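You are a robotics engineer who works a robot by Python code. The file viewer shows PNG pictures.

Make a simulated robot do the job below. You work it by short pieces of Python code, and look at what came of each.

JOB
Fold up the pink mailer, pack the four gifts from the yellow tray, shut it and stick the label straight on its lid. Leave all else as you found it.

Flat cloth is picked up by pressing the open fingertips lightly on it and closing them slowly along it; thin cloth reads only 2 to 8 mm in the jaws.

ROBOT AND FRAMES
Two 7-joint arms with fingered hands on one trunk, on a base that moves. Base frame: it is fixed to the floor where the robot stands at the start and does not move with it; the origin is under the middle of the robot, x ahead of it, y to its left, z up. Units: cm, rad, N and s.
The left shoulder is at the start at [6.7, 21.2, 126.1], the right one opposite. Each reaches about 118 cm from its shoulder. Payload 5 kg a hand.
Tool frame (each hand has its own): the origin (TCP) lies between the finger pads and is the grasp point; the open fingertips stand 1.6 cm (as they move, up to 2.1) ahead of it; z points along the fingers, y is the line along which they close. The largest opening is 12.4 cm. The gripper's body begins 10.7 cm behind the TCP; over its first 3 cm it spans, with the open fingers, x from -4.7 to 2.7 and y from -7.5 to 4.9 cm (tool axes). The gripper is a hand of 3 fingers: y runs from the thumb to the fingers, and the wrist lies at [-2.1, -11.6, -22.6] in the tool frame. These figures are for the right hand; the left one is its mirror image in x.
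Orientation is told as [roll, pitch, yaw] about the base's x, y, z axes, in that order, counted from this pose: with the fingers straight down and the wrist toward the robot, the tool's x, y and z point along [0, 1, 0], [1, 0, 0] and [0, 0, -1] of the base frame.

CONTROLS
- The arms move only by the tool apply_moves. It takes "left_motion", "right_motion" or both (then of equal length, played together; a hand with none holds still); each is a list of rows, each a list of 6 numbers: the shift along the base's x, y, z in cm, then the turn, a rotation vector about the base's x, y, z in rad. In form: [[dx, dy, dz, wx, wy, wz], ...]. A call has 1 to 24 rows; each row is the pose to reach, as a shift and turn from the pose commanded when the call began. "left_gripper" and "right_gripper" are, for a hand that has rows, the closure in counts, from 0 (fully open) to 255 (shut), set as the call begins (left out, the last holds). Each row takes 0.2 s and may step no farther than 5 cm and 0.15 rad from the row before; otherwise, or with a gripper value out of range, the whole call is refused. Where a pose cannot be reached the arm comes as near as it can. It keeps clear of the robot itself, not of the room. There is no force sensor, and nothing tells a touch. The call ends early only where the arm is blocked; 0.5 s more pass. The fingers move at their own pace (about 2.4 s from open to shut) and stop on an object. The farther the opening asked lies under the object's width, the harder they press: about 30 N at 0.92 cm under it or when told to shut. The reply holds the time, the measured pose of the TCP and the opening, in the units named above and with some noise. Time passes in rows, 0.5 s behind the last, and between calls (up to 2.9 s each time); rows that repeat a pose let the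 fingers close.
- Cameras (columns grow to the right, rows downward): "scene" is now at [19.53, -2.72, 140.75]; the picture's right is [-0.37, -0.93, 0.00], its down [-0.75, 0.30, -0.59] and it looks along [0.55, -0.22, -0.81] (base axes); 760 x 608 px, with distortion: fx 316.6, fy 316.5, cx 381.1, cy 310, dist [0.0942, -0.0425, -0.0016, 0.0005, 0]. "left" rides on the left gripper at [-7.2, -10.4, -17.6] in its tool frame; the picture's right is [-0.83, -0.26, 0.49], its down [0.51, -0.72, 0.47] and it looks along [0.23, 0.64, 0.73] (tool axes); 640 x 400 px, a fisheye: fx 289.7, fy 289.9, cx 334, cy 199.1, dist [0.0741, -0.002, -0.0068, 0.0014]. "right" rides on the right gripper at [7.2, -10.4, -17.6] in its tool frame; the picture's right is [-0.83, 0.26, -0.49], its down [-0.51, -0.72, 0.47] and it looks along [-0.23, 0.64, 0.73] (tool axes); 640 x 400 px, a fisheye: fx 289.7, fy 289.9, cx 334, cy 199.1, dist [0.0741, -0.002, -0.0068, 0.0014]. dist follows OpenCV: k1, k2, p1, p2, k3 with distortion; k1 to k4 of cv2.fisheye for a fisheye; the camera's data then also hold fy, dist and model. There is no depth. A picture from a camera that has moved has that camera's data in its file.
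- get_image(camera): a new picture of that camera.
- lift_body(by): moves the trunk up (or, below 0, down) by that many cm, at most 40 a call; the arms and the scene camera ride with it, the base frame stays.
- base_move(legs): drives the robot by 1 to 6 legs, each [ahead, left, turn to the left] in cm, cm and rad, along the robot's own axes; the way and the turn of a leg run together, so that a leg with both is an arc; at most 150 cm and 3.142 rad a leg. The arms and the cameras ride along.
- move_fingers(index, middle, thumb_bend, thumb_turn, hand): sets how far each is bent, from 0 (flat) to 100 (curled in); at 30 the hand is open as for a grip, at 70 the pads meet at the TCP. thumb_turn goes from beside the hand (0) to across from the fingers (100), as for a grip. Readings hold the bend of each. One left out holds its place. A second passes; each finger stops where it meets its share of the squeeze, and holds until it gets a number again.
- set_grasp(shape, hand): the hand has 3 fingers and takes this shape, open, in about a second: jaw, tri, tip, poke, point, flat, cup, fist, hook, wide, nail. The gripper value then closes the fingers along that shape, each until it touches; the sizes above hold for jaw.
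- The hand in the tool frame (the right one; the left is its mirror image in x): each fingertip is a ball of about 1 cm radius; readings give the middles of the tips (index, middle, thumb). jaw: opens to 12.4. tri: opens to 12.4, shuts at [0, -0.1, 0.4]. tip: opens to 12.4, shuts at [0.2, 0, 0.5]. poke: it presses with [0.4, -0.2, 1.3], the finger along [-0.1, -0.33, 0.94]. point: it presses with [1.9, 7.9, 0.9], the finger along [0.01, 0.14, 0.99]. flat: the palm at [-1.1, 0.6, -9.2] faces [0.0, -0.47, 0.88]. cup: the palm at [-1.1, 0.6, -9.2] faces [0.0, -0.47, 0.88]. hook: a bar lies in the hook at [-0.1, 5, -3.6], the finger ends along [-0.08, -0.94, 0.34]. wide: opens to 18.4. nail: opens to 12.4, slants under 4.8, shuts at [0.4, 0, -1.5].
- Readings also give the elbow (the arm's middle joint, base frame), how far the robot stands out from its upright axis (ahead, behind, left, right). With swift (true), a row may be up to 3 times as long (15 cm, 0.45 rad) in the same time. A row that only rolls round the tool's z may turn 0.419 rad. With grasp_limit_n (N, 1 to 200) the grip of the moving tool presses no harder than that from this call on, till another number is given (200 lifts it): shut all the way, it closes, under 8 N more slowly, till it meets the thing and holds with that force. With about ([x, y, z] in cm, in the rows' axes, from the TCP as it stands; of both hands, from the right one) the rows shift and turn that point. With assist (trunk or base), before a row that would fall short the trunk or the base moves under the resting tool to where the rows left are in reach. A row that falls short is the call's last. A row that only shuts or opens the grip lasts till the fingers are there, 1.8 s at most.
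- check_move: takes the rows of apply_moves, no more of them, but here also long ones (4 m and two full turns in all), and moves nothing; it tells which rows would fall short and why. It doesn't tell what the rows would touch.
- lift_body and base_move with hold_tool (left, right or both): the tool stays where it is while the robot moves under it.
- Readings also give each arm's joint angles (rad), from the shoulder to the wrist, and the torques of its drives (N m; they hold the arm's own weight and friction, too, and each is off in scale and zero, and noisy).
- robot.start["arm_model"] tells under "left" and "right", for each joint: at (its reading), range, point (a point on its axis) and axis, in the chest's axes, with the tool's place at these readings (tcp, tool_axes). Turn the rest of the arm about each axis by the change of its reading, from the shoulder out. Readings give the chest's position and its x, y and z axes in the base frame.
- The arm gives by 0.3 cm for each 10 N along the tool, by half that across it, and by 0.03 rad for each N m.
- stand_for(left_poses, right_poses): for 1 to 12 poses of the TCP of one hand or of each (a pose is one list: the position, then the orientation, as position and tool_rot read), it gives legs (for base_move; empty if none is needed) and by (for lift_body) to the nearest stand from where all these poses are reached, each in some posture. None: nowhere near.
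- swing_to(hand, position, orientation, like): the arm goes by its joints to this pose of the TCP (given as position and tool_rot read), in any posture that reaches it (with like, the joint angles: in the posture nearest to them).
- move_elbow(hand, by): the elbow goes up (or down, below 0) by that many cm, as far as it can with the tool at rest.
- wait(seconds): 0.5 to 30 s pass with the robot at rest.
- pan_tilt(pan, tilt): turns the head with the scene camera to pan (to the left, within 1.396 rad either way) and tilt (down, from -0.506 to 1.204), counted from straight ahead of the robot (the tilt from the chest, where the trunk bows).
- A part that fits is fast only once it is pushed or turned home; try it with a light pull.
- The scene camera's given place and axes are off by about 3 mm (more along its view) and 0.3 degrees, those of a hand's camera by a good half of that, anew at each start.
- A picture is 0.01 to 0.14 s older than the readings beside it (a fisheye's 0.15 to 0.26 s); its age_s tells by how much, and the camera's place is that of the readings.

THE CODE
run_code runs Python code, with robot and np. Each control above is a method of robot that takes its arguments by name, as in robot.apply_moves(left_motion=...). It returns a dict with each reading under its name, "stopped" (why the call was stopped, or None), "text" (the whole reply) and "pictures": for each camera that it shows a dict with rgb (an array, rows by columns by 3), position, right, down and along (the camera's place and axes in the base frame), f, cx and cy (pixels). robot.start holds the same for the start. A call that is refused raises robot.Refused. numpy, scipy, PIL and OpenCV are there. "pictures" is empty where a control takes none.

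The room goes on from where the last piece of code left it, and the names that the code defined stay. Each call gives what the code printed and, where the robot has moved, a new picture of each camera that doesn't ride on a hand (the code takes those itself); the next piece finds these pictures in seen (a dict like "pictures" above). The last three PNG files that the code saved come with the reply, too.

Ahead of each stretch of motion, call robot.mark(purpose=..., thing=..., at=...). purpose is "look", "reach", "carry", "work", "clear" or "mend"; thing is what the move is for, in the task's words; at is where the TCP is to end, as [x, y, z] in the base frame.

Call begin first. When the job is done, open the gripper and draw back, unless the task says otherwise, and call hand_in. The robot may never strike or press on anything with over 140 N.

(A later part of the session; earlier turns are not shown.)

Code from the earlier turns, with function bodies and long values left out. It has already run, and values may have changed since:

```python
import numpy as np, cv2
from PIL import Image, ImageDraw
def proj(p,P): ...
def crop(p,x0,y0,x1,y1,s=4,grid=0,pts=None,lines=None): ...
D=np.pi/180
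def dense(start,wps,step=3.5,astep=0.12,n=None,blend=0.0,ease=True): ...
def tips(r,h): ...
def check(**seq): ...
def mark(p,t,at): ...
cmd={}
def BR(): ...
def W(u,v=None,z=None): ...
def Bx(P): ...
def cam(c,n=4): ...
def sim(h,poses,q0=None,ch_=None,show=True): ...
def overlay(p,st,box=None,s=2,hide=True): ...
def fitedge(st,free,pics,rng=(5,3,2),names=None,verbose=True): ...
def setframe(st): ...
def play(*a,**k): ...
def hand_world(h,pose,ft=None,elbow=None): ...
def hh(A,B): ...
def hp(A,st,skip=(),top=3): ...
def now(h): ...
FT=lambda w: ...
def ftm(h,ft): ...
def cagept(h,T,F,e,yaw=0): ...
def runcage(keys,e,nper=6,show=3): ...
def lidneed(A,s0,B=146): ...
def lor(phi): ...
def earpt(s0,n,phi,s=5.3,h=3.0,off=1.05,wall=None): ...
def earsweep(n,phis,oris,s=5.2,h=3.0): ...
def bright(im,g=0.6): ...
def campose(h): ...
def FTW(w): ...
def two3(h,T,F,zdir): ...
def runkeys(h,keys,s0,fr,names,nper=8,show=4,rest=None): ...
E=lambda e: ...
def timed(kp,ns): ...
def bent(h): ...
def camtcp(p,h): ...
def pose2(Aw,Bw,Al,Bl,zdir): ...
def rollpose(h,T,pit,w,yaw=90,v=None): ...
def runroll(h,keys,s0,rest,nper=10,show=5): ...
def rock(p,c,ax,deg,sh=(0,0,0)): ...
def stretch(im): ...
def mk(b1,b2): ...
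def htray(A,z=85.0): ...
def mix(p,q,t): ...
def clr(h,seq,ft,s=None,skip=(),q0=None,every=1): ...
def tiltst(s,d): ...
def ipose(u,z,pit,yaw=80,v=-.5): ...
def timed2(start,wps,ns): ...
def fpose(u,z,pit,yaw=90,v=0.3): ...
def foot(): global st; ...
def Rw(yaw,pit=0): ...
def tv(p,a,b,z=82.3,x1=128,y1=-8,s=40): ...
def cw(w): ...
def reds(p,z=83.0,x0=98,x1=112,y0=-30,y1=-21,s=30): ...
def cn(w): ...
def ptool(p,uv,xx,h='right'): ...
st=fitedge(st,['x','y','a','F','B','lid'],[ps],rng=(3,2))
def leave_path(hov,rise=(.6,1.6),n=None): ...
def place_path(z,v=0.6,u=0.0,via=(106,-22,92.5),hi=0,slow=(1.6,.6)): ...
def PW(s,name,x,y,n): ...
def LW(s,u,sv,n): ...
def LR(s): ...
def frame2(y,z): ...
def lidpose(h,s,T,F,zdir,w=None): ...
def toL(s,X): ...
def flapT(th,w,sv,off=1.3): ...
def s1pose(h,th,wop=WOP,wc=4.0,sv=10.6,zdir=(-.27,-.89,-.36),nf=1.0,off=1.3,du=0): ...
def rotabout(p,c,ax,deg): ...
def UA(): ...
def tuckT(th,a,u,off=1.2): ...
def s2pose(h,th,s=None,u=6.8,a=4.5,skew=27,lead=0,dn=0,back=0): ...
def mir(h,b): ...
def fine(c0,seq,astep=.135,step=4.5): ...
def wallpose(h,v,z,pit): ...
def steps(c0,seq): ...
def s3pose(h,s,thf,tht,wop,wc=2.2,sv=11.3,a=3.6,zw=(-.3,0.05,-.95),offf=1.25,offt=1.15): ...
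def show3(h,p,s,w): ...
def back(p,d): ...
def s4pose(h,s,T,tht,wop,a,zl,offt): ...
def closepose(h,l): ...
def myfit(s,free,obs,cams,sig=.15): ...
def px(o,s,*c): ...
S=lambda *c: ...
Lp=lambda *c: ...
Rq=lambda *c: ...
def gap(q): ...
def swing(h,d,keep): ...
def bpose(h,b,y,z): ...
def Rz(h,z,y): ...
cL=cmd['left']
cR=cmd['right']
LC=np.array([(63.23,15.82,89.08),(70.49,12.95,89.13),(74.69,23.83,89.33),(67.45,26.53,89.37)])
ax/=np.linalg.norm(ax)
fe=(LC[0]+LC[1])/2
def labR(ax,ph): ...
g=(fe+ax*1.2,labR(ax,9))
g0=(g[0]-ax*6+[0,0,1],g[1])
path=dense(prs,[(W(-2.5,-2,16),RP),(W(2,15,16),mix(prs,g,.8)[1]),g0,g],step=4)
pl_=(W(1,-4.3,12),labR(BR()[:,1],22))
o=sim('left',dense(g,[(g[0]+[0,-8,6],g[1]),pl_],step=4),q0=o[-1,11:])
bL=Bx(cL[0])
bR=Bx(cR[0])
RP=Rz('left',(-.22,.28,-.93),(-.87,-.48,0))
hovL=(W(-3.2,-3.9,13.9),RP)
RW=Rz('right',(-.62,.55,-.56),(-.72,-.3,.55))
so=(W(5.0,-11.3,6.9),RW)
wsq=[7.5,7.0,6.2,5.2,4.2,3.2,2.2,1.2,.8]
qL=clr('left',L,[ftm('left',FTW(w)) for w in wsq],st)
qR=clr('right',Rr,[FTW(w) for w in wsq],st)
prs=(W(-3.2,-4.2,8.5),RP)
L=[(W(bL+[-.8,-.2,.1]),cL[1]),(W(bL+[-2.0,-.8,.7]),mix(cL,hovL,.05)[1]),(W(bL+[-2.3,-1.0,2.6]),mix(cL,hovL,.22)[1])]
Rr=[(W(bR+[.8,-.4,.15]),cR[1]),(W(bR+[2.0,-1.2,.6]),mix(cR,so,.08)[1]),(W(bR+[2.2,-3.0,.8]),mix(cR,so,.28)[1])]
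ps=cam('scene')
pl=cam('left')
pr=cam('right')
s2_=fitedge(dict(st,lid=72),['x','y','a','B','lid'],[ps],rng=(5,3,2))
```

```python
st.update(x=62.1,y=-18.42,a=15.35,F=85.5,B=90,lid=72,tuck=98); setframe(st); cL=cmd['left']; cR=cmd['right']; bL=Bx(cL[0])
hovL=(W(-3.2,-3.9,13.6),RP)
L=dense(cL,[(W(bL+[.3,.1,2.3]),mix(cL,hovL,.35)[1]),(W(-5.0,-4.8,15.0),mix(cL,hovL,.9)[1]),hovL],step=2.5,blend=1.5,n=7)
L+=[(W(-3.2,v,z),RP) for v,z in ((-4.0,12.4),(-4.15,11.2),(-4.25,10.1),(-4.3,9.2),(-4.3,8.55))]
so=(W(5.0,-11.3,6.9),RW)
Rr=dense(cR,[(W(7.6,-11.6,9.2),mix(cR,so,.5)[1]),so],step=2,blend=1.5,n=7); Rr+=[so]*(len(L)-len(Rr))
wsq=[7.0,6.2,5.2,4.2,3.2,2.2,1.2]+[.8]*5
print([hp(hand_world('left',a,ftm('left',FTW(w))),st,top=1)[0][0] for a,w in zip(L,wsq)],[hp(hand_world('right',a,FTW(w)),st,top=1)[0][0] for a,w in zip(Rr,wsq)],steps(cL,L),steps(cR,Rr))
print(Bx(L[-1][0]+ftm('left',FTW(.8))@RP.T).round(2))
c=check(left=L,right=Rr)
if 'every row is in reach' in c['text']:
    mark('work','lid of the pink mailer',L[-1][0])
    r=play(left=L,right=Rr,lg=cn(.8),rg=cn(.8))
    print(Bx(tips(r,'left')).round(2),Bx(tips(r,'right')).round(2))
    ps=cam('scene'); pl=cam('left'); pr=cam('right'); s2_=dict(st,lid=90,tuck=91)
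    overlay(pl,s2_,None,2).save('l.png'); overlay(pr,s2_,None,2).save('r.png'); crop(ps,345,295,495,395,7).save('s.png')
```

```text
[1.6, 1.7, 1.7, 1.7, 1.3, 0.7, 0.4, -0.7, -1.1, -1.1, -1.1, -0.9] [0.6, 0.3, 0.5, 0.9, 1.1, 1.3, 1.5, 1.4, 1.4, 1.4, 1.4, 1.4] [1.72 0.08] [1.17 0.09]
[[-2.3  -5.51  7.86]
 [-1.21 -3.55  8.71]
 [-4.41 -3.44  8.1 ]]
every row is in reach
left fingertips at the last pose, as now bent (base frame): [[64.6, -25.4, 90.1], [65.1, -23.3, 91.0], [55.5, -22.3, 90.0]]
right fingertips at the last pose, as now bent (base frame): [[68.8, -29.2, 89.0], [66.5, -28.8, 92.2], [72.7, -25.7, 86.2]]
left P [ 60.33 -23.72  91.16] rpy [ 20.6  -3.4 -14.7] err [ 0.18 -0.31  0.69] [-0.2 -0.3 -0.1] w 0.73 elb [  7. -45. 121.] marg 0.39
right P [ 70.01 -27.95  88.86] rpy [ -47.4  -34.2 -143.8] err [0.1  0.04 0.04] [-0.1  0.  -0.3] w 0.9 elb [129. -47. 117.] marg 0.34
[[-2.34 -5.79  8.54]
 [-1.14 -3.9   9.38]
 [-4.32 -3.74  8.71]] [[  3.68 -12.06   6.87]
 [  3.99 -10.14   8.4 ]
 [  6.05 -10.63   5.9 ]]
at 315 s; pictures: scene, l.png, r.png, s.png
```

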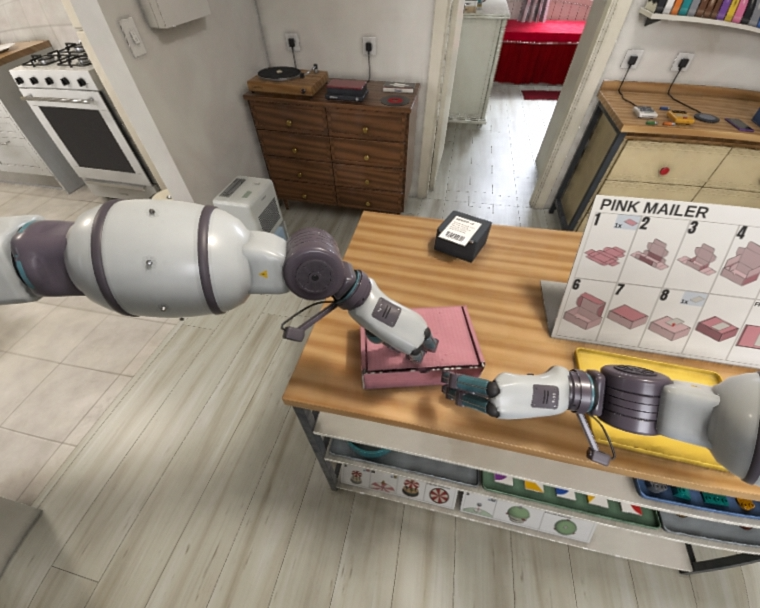

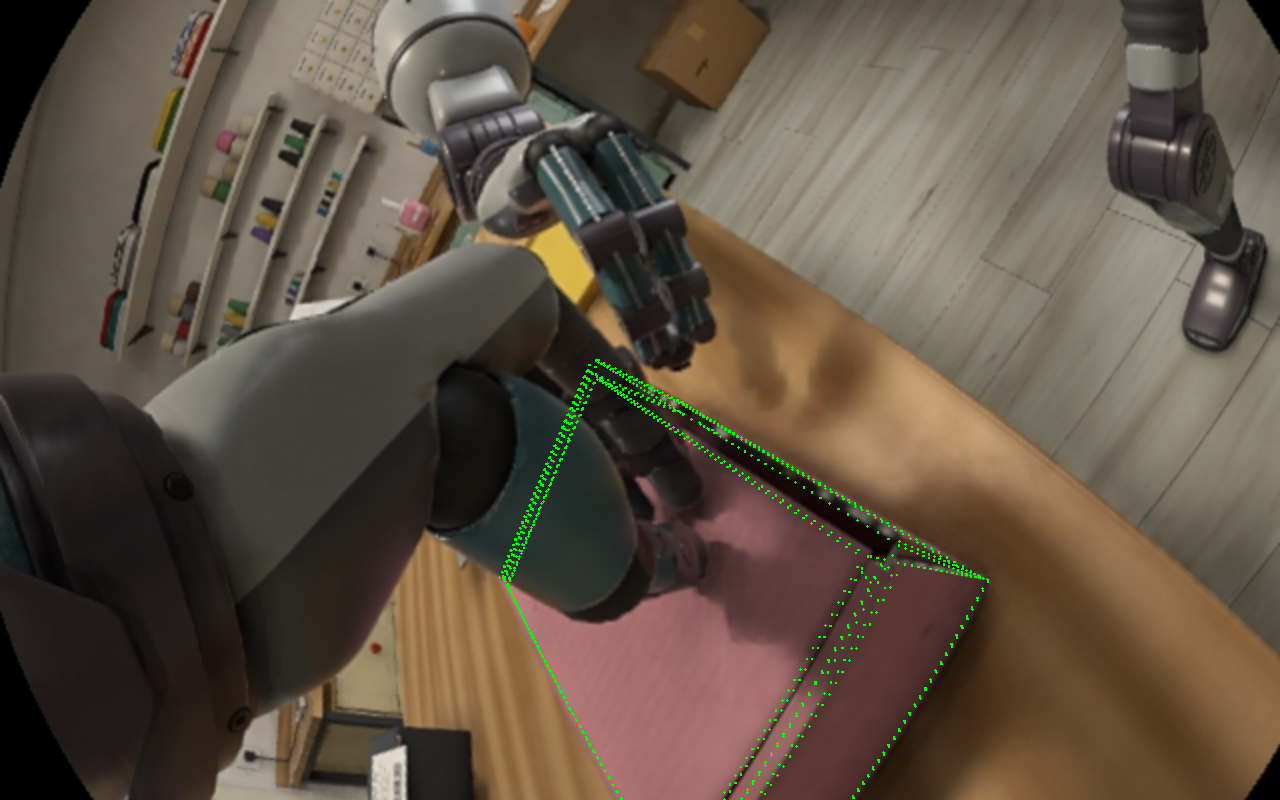

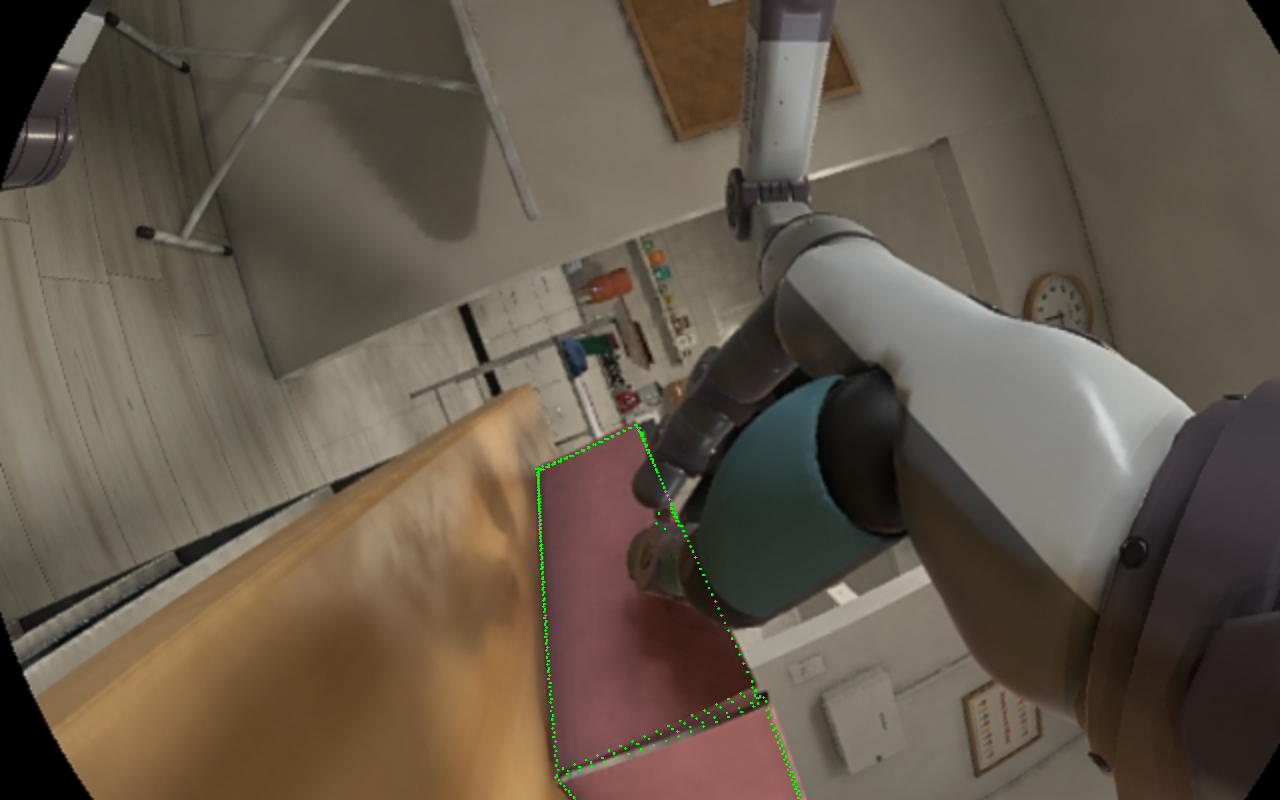

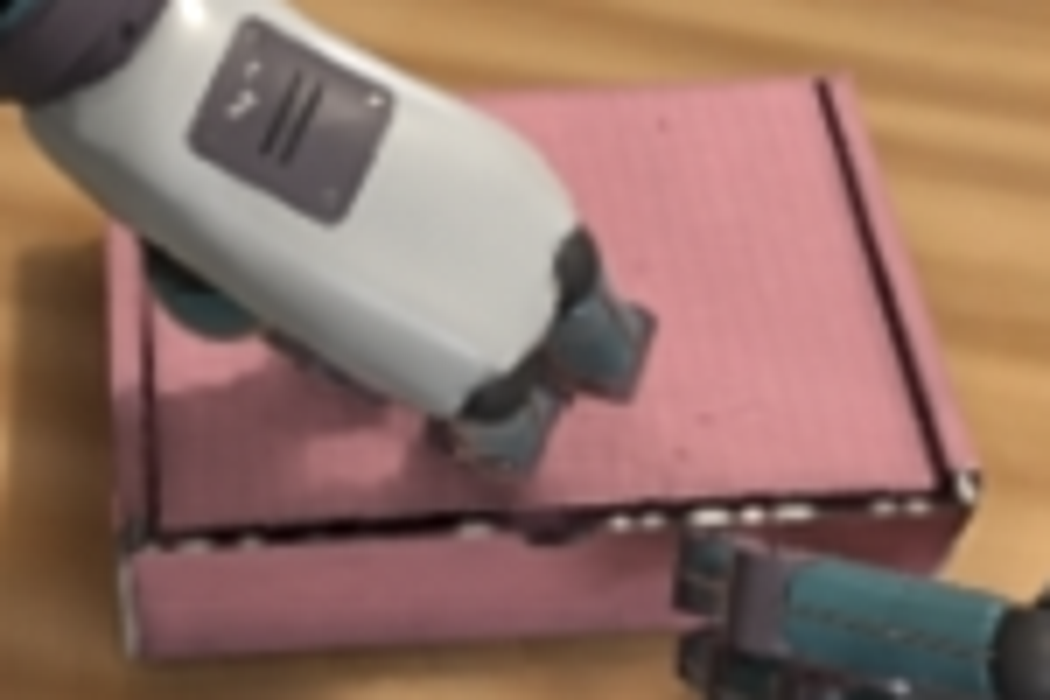

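```python
st.update(lid=90,tuck=91)
Rr=[(W(3.6,-10.3,6.9),RW),(W(3.0,-9.5,6.9),RW),(W(3.0,-9.0,6.9),RW)]
for p in Rr: A=hand_world('right',p); print(hp(A,st,top=3),hp(A,dict(st,F=90),top=2),hh(A,now('left')))
mark('work','front wall of the pink mailer',Rr[-1][0])
r=play(right=Rr)
print(Bx(tips(r,'right')).round(2))
ps=cam('scene'); pl=cam('left'); pr=cam('right'); s2_=dict(st,F=90)
overlay(pl,s2_,(300,150,560,400),4).save('l.png'); overlay(pr,s2_,(220,170,450,400),4).save('r.png'); crop(ps,345,295,495,395,7).save('s.png')
```

```text
[(0.5, 'thumb', 'F'), (0.6, 'middle', 'F'), (1.3, 'middle', 'lid')] [(1.0, 'middle', 'F'), (1.0, 'thumb', 'F')] (2.9, 'middle', 'index')
[(-0.3, 'thumb', 'F'), (0.1, 'middle', 'F'), (0.6, 'middle', 'lid')] [(0.2, 'thumb', 'F'), (0.4, 'middle', 'F')] (2.0, 'middle', 'index')
[(-0.8, 'thumb', 'F'), (0.1, 'middle', 'F'), (0.1, 'thumb', 'tuck')] [(-0.3, 'thumb', 'F'), (0.1, 'middle', 'F')] (1.9, 'middle', 'index')
right P [ 67.62 -26.57  89.06] rpy [ -47.2  -34.3 -143.6] err [ 0.24 -0.27  0.24] [-0.3  0.  -0.1] w 0.74 elb [127. -45. 116.] marg 0.36
[[  1.74 -10.11   7.07]
 [  2.04  -8.18   8.6 ]
 [  3.9   -8.91   5.99]]
at 316 s; pictures: scene, l.png, r.png, s.png
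```

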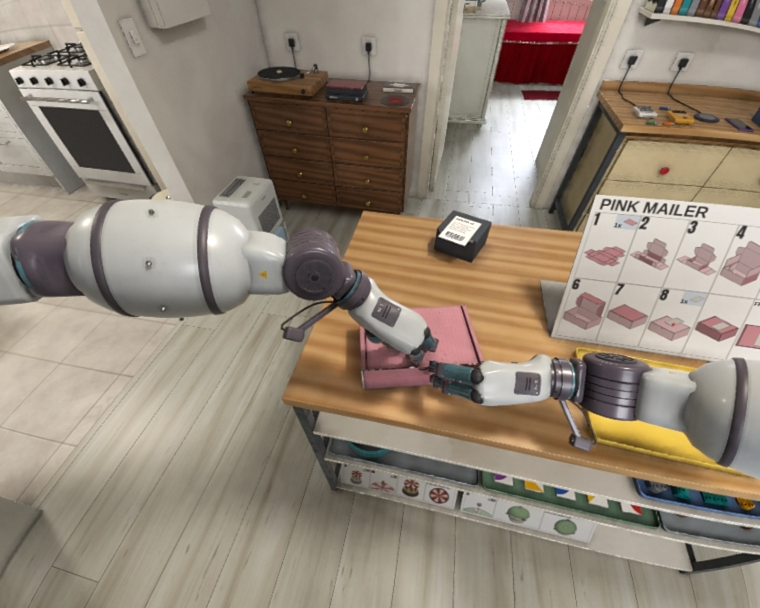

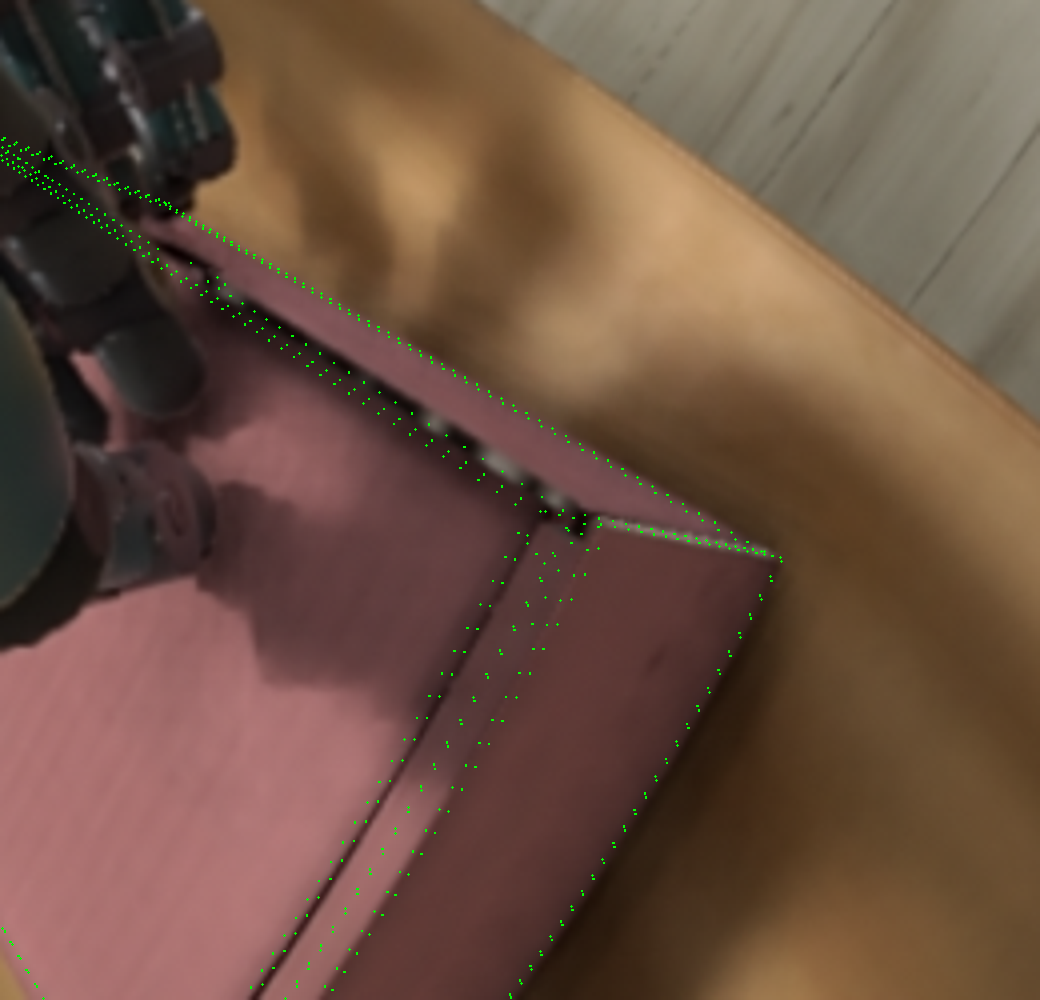

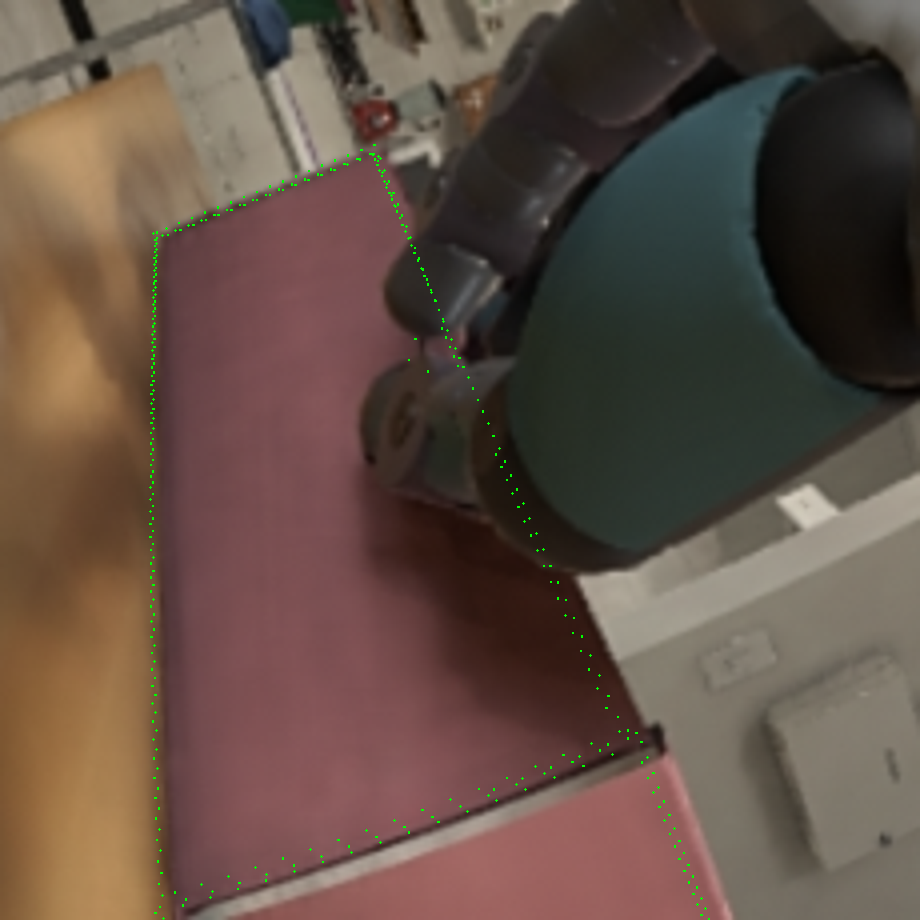

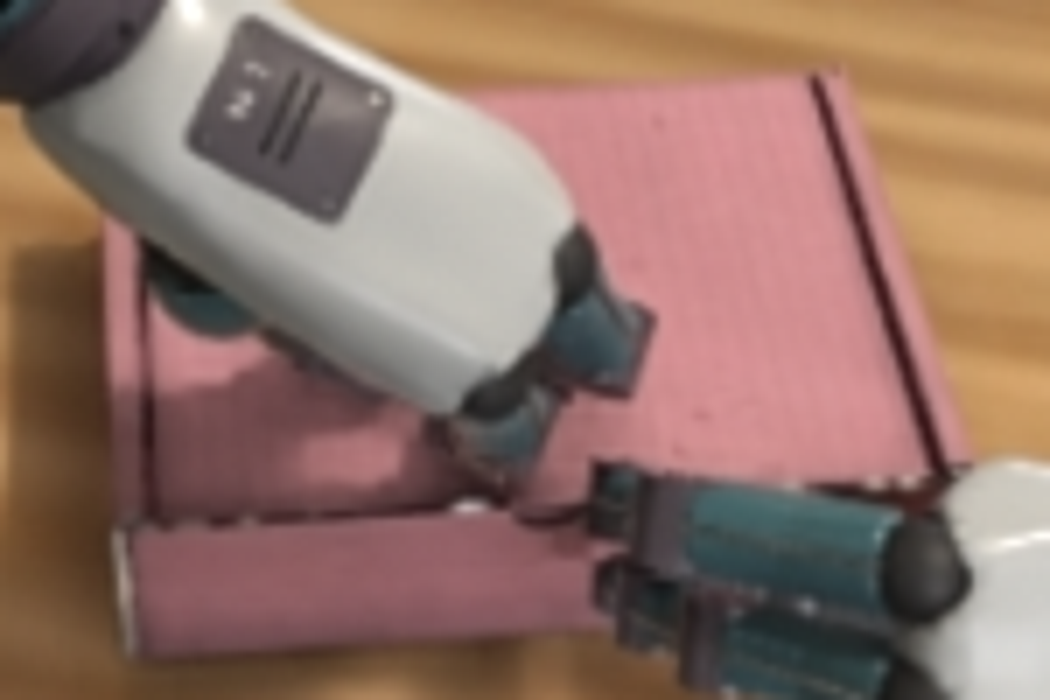

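```python
im=crop(ps,425,200,505,270,14); d=ImageDraw.Draw(im)
for X in LC:
    u=(proj(ps,X)+.5-[425,200])*14; d.ellipse([u[0]-4,u[1]-4,u[0]+4,u[1]+4],outline=(255,0,0))
im.save('s.png')
st.update(F=90,a=16.0,y=-18.35); setframe(st)
cL=cmd['left']; cR=cmd['right']
g=(fe+ax*1.2,labR(ax,10)); g0=(g[0]-ax*5.5+[0,0,1.0],g[1])
L=[(cL[0]+[0,0,1.5],cL[1])]
L+=dense(L[-1],[(W(-3,-2,15.5),mix(cL,g,.15)[1]),(W(3,13,17.5),mix(cL,g,.75)[1]),g0],step=4.2,blend=4,n=14)
RD=Rz('right',(-.4,.1,-.91),(-.9,-.15,.4)); wait=(W(17,0,13.5),RD)
Rr=[(W(3.2,-10,6.9),RW),(W(4.5,-11.5,7.4),RW)]; Rr+=dense(Rr[-1],[(W(13,-10,12),mix(cR,wait,.5)[1]),wait],step=3,blend=3,n=9); Rr+=[wait]*(len(L)-len(Rr))
print(steps(cL,L),steps(cR,Rr))
clr('left',L+[g],ftm('left',FTW(3.)),st,every=2); clr('right',Rr[:11],FTW(.8),st,every=2)
qs_=sim('left',L,show=False); print([hh(hand_world('left',a,ftm('left',FTW(3.)),elbow=o_[8:11]),hand_world('right',b,FTW(.8)))[0] for a,b,o_ in zip(L,Rr,qs_)])
check(left=L,right=Rr);
```

```text
[5.77 0.17] [2.7  0.09]
0 [-3.3 -4.3 10. ] ik 0.0 m 0.39 3 [(1.1, 'index', 'lid'), (1.1, 'thumb', 'lid')] tab (8.6, 'index') tray (31.9, 'middle') brd (33.0, 'middle')
2 [-3.1 -3.1 13. ] ik 0.0 m 0.38 3 [(3.8, 'index', 'lid'), (4.3, 'index', 'tuck')] tab (11.3, 'index') tray (32.7, 'middle') brd (33.4, 'middle')
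4 [-2.   0.6 15.8] ik 0.0 m 0.41 3 [(6.0, 'index', 'lid'), (7.2, 'middle', 'lid')] tab (13.5, 'index') tray (33.3, 'middle') brd (32.4, 'middle')
6 [-0.2  4.9 16.4] ik 0.0 m 0.45 3 [(6.1, 'index', 'lid'), (7.1, 'index', 'B')] tab (13.6, 'index') tray (32.9, 'middle') brd (30.5, 'middle')
8 [ 1.5  9.2 17. ] ik 0.0 m 0.5 3 [(6.0, 'index', 'lid'), (6.1, 'index', 'B')] tab (13.5, 'index') tray (32.9, 'middle') brd (28.9, 'middle')
10 [ 3.7 14.2 16.5] ik 0.0 m 0.57 3 [(5.7, 'index', 'B'), (5.7, 'index', 'lid')] tab (12.5, 'index') tray (32.7, 'middle') brd (27.4, 'middle')
12 [ 8.6 22.6 11. ] ik 0.0 m 0.58 2 [(4.0, 'palm', 'B'), (4.0, 'palm', 'lid')] tab (6.6, 'middle') tray (31.6, 'palm') brd (26.1, 'middle')
14 [11.  26.7  8.2] ik 0.0 m 0.52 4 [(6.5, 'palm', 'B'), (6.5, 'palm', 'lid')] tab (3.3, 'middle') tray (31.9, 'palm') brd (26.6, 'palm')
15 [14.3 31.1  7.2] ik 0.0 m 0.53 2 [(10.1, 'palm', 'B'), (10.1, 'palm', 'lid')] tab (2.3, 'middle') tray (32.0, 'palm') brd (24.9, 'flange')
0 [  3.2 -10.    6.9] ik 0.0 m 0.35 3 [(0.7, 'thumb', 'F'), (0.8, 'middle', 'F')] tab (4.6, 'cam') tray (4.2, 'cam') brd (18.7, 'wrist')
2 [  5.4 -11.3   7.9] ik 0.0 m 0.33 3 [(2.1, 'thumb', 'F'), (2.4, 'middle', 'F')] tab (5.8, 'thumb') tray (4.0, 'cam') brd (19.8, 'wrist')
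4 [ 10.  -10.5  10.4] ik 0.0 m 0.36 3 [(2.1, 'thumb', 'F'), (2.1, 'thumb', 'oR')] tab (8.4, 'thumb') tray (9.0, 'cam') brd (19.1, 'wrist')
6 [13.6 -8.1 12.2] ik 0.0 m 0.44 3 [(3.7, 'thumb', 'brR'), (3.7, 'thumb', 'oR')] tab (10.3, 'thumb') tray (14.0, 'cam') brd (16.7, 'wrist')
8 [15.7 -3.3 13. ] ik 0.0 m 0.6 3 [(5.1, 'index', 'brR'), (5.1, 'index', 'oR')] tab (11.1, 'thumb') tray (15.9, 'thumb') brd (11.7, 'wrist')
10 [17.  -0.  13.5] ik 0.0 m 0.72 3 [(6.2, 'index', 'brR'), (6.2, 'index', 'oR')] tab (11.7, 'thumb') tray (16.0, 'thumb') brd (8.1, 'wrist')
[1.9, 3.9, 5.5, 7.7, 8.7, 9.4, 9.8, 9.8, 9.9, 10.3, 10.6, 10.6, 11.9, 11.1, 10.8]
every row is in reach
left fingertips at the last pose, as now bent (base frame): [[64.6, 10.7, 88.9], [66.8, 9.8, 88.8], [65.5, 10.7, 91.6]]
right fingertips at the last pose, as now bent (base frame): [[77.4, -15.0, 95.4], [76.5, -12.8, 95.8], [79.5, -13.5, 94.6]]
at 316 s; pictures: scene, s.png
```

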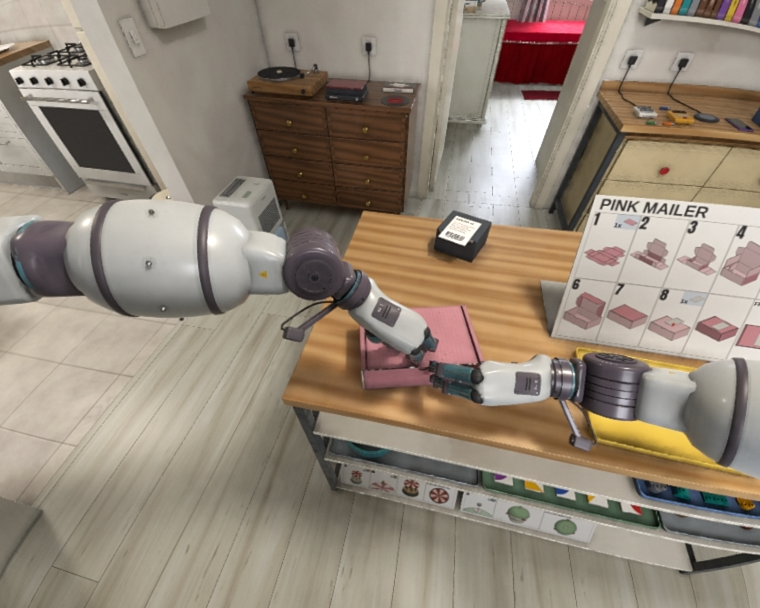

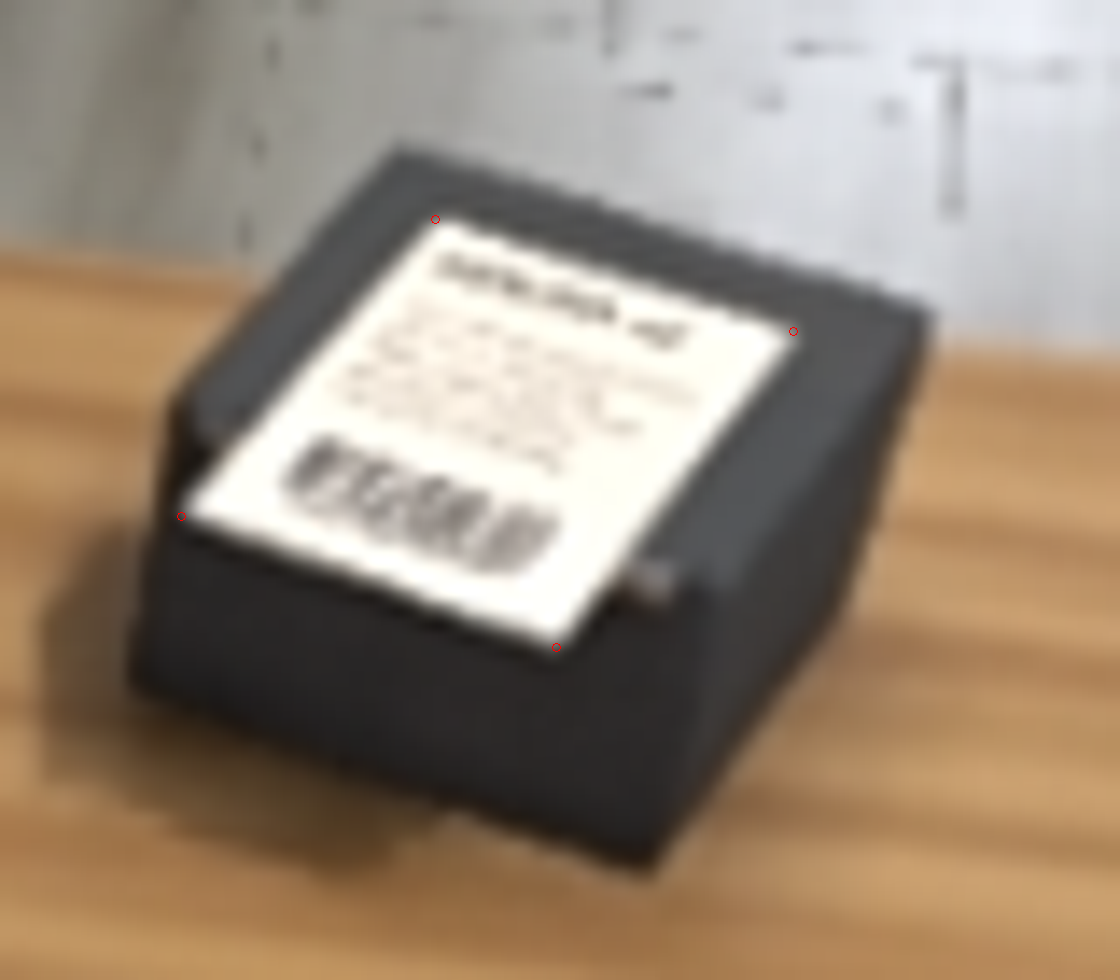

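```python
L=[(cL[0]+[0,0,.5],cL[1]),(cL[0]+[0,0,1.8],cL[1])]
L+=dense(L[-1],[(W(-3,-1.5,15.0),mix(cL,g,.17)[1]),(W(3.5,14,17.0),mix(cL,g,.75)[1]),g0],step=4.2,blend=4,n=17)
wait=(W(18,-2.5,13.5),RD)
Rr=[(W(3.2,-10,6.9),RW),(W(4.5,-11.5,7.4),RW)]; Rr+=dense(Rr[-1],[(W(13,-10.5,12),mix(cR,wait,.5)[1]),wait],step=3,blend=3,n=9); Rr+=[wait]*(len(L)-len(Rr))
print(steps(cL,L),steps(cR,Rr),[hp(hand_world('left',a,ftm('left',FTW(3.))),st,top=1)[0][0] for a in L])
mark('reach','label',g0[0])
r=play(left=L,right=Rr,lg=cn(3.2))
ps=cam('scene'); pl=cam('left'); pr=cam('right')
def drawpts(p,box,s,pts,col=(255,0,0)):
    im=crop(p,*box,s); d=ImageDraw.Draw(im)
    for X in pts:
        u=(proj(p,X)+.5-np.array(box[:2]))*s; d.ellipse([u[0]-4,u[1]-4,u[0]+4,u[1]+4],outline=col)
    return im
drawpts(pl,(0,0,640,400),2,LC).save('l.png'); Image.fromarray(pr['rgb']).resize((1280,800)).save('r.png'); crop(ps,330,190,530,400,5).save('s.png')
```

```text
[4.68 0.13] [2.52 0.08] [0.1, 1.4, 1.7, 2.7, 4.2, 5.3, 5.5, 5.5, 5.5, 5.6, 5.6, 5.5, 5.8, 5.7, 5.0, 3.9, 4.8, 6.2, 6.5]
left P [65.17 10.29 90.22] rpy [  -0.    79.9 -111.7] err [-0.13 -0.09  0.12] [-0.1  0.  -0.4] w 3.25 elb [ 27. -31. 125.] marg 0.52
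right P [ 80.19 -15.99  95.6 ] rpy [  -9.3  -22.7 -154.8] err [ 0.1  -0.2   0.18] [-0.1  0.1 -0.1] w 0.75 elb [126. -42. 123.] marg 0.66
at 321 s; pictures: scene, l.png, r.png, s.png
```

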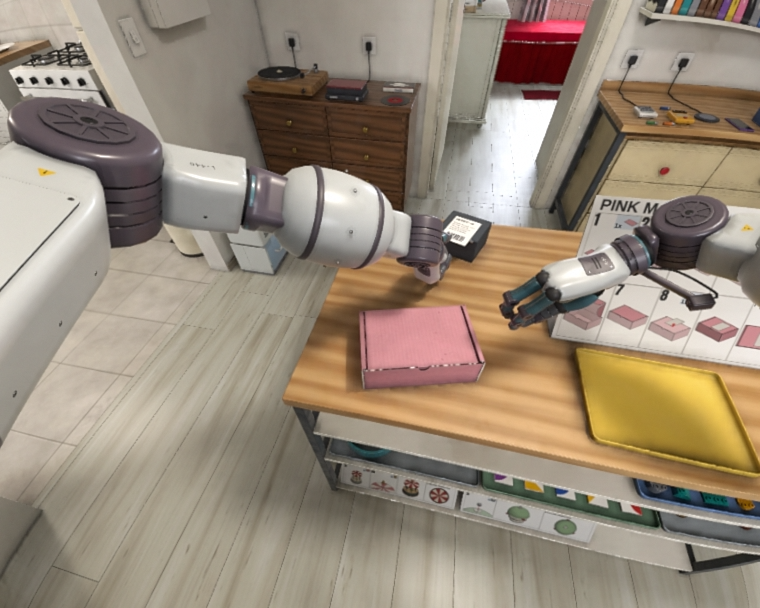

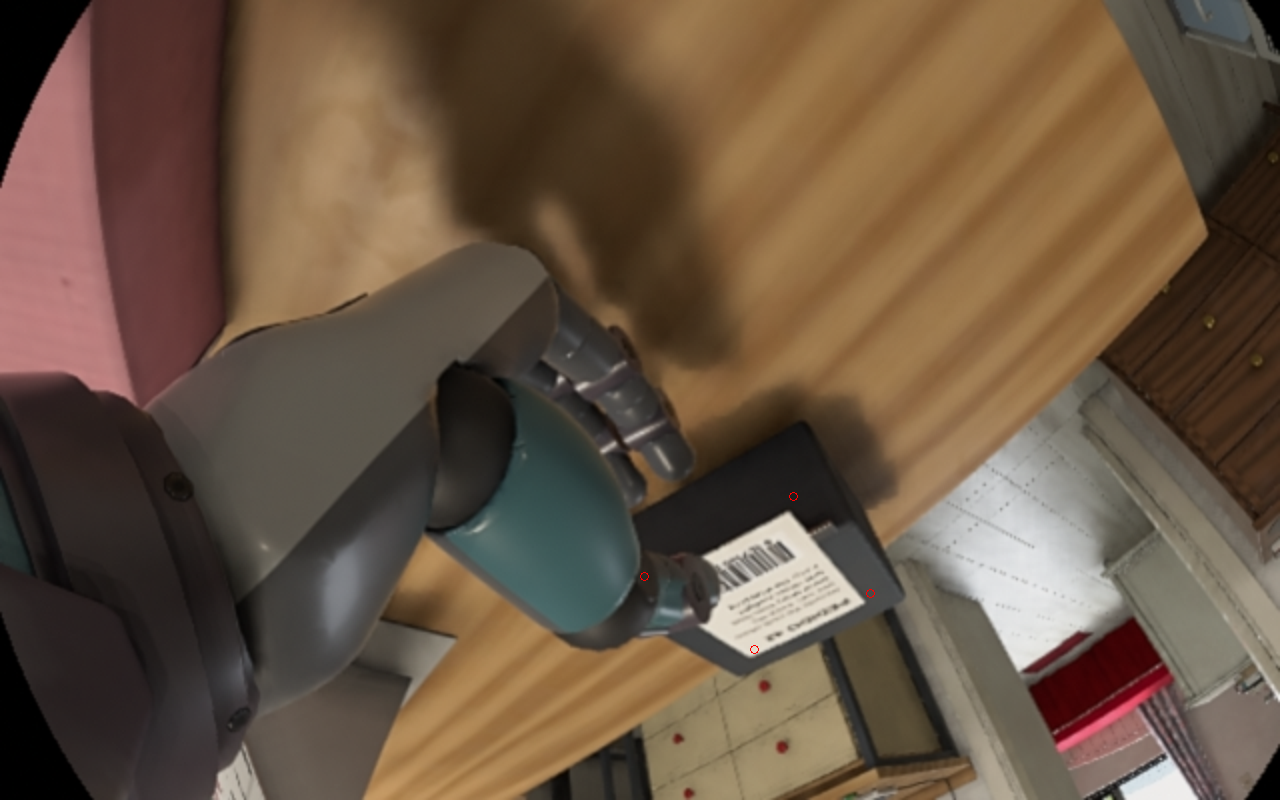

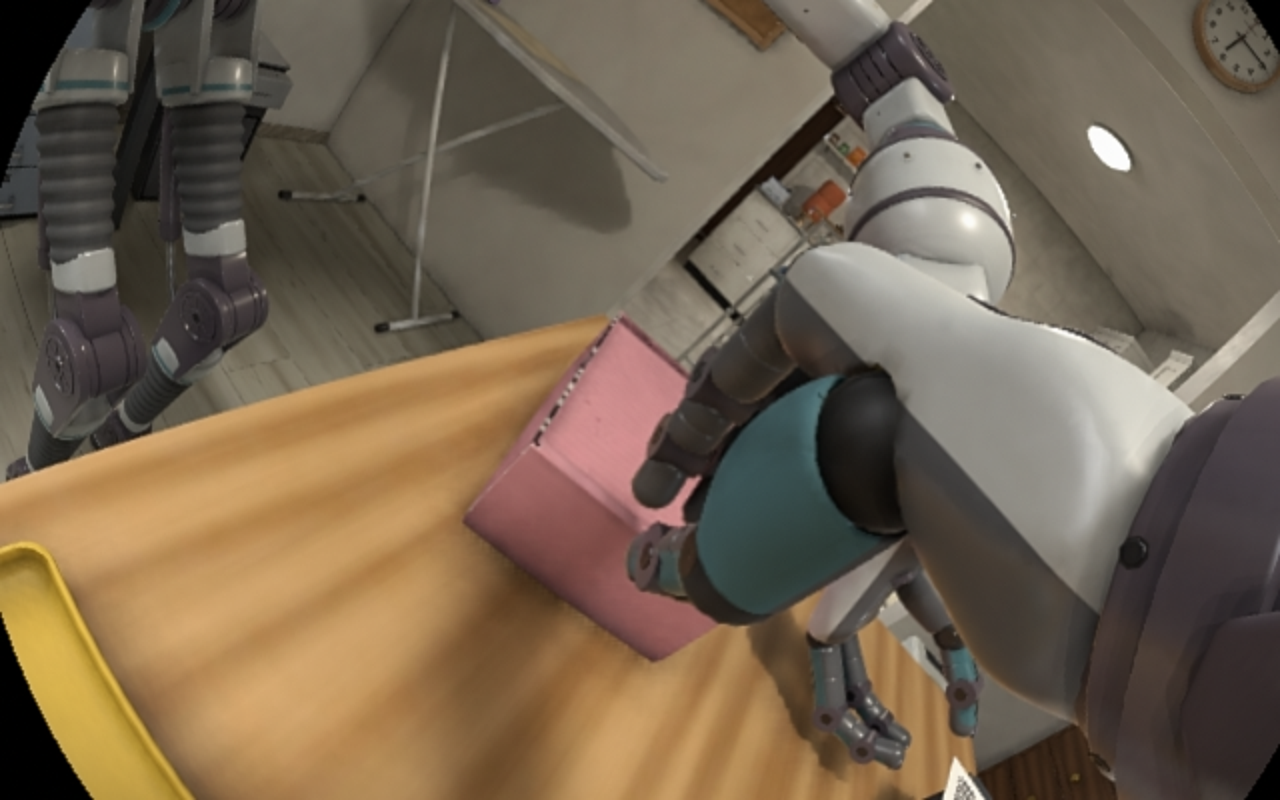

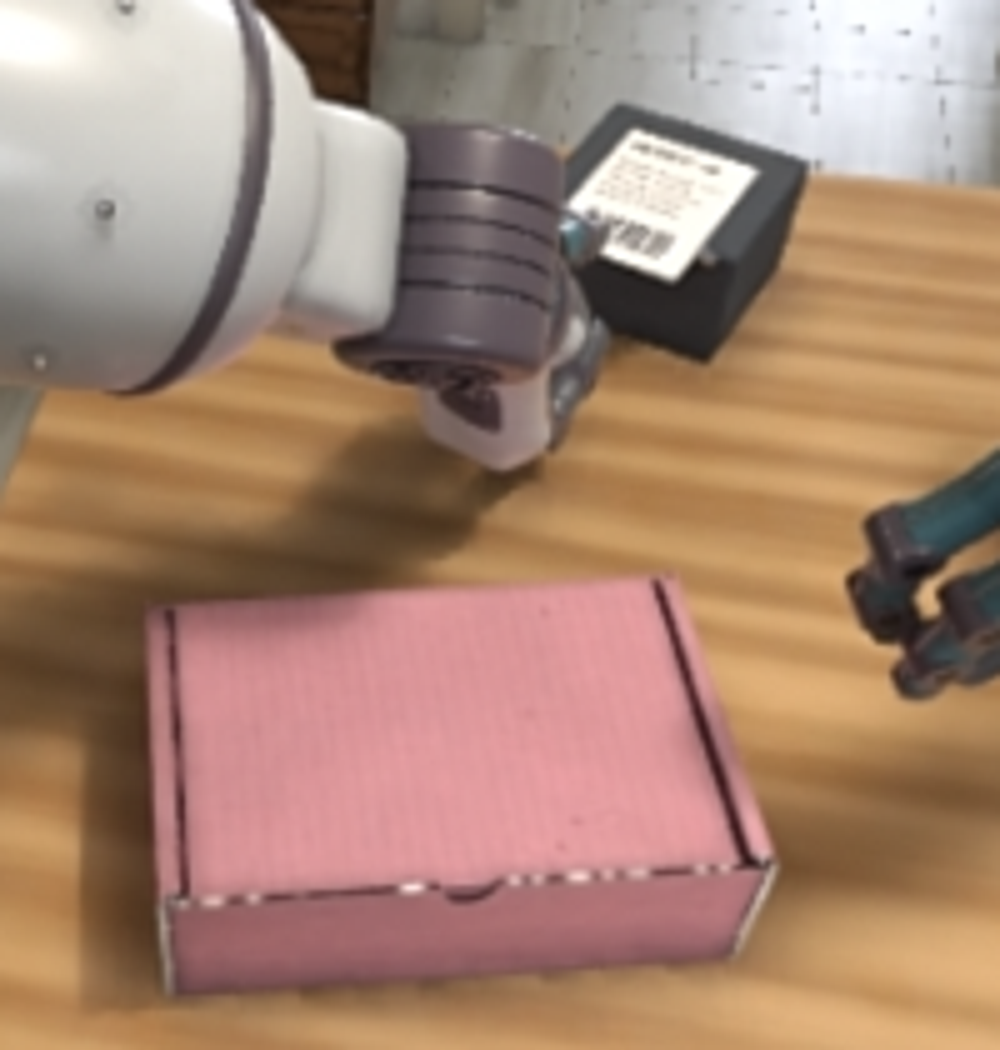

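```python
drawpts(pl,(330,230,460,345),9,LC).save('l.png'); drawpts(pr,(430,330,530,400),10,LC).save('r.png'); drawpts(ps,(432,205,492,255),18,LC).save('s.png')
print(pl['position'],pr['position'],ps['position'])
```

```text
[ 52.73  -1.65 103.95] [ 99.23 -18.26 106.51] [ 62.59 -58.24 141.7 ]
at 321 s; pictures: l.png, r.png, s.png
```

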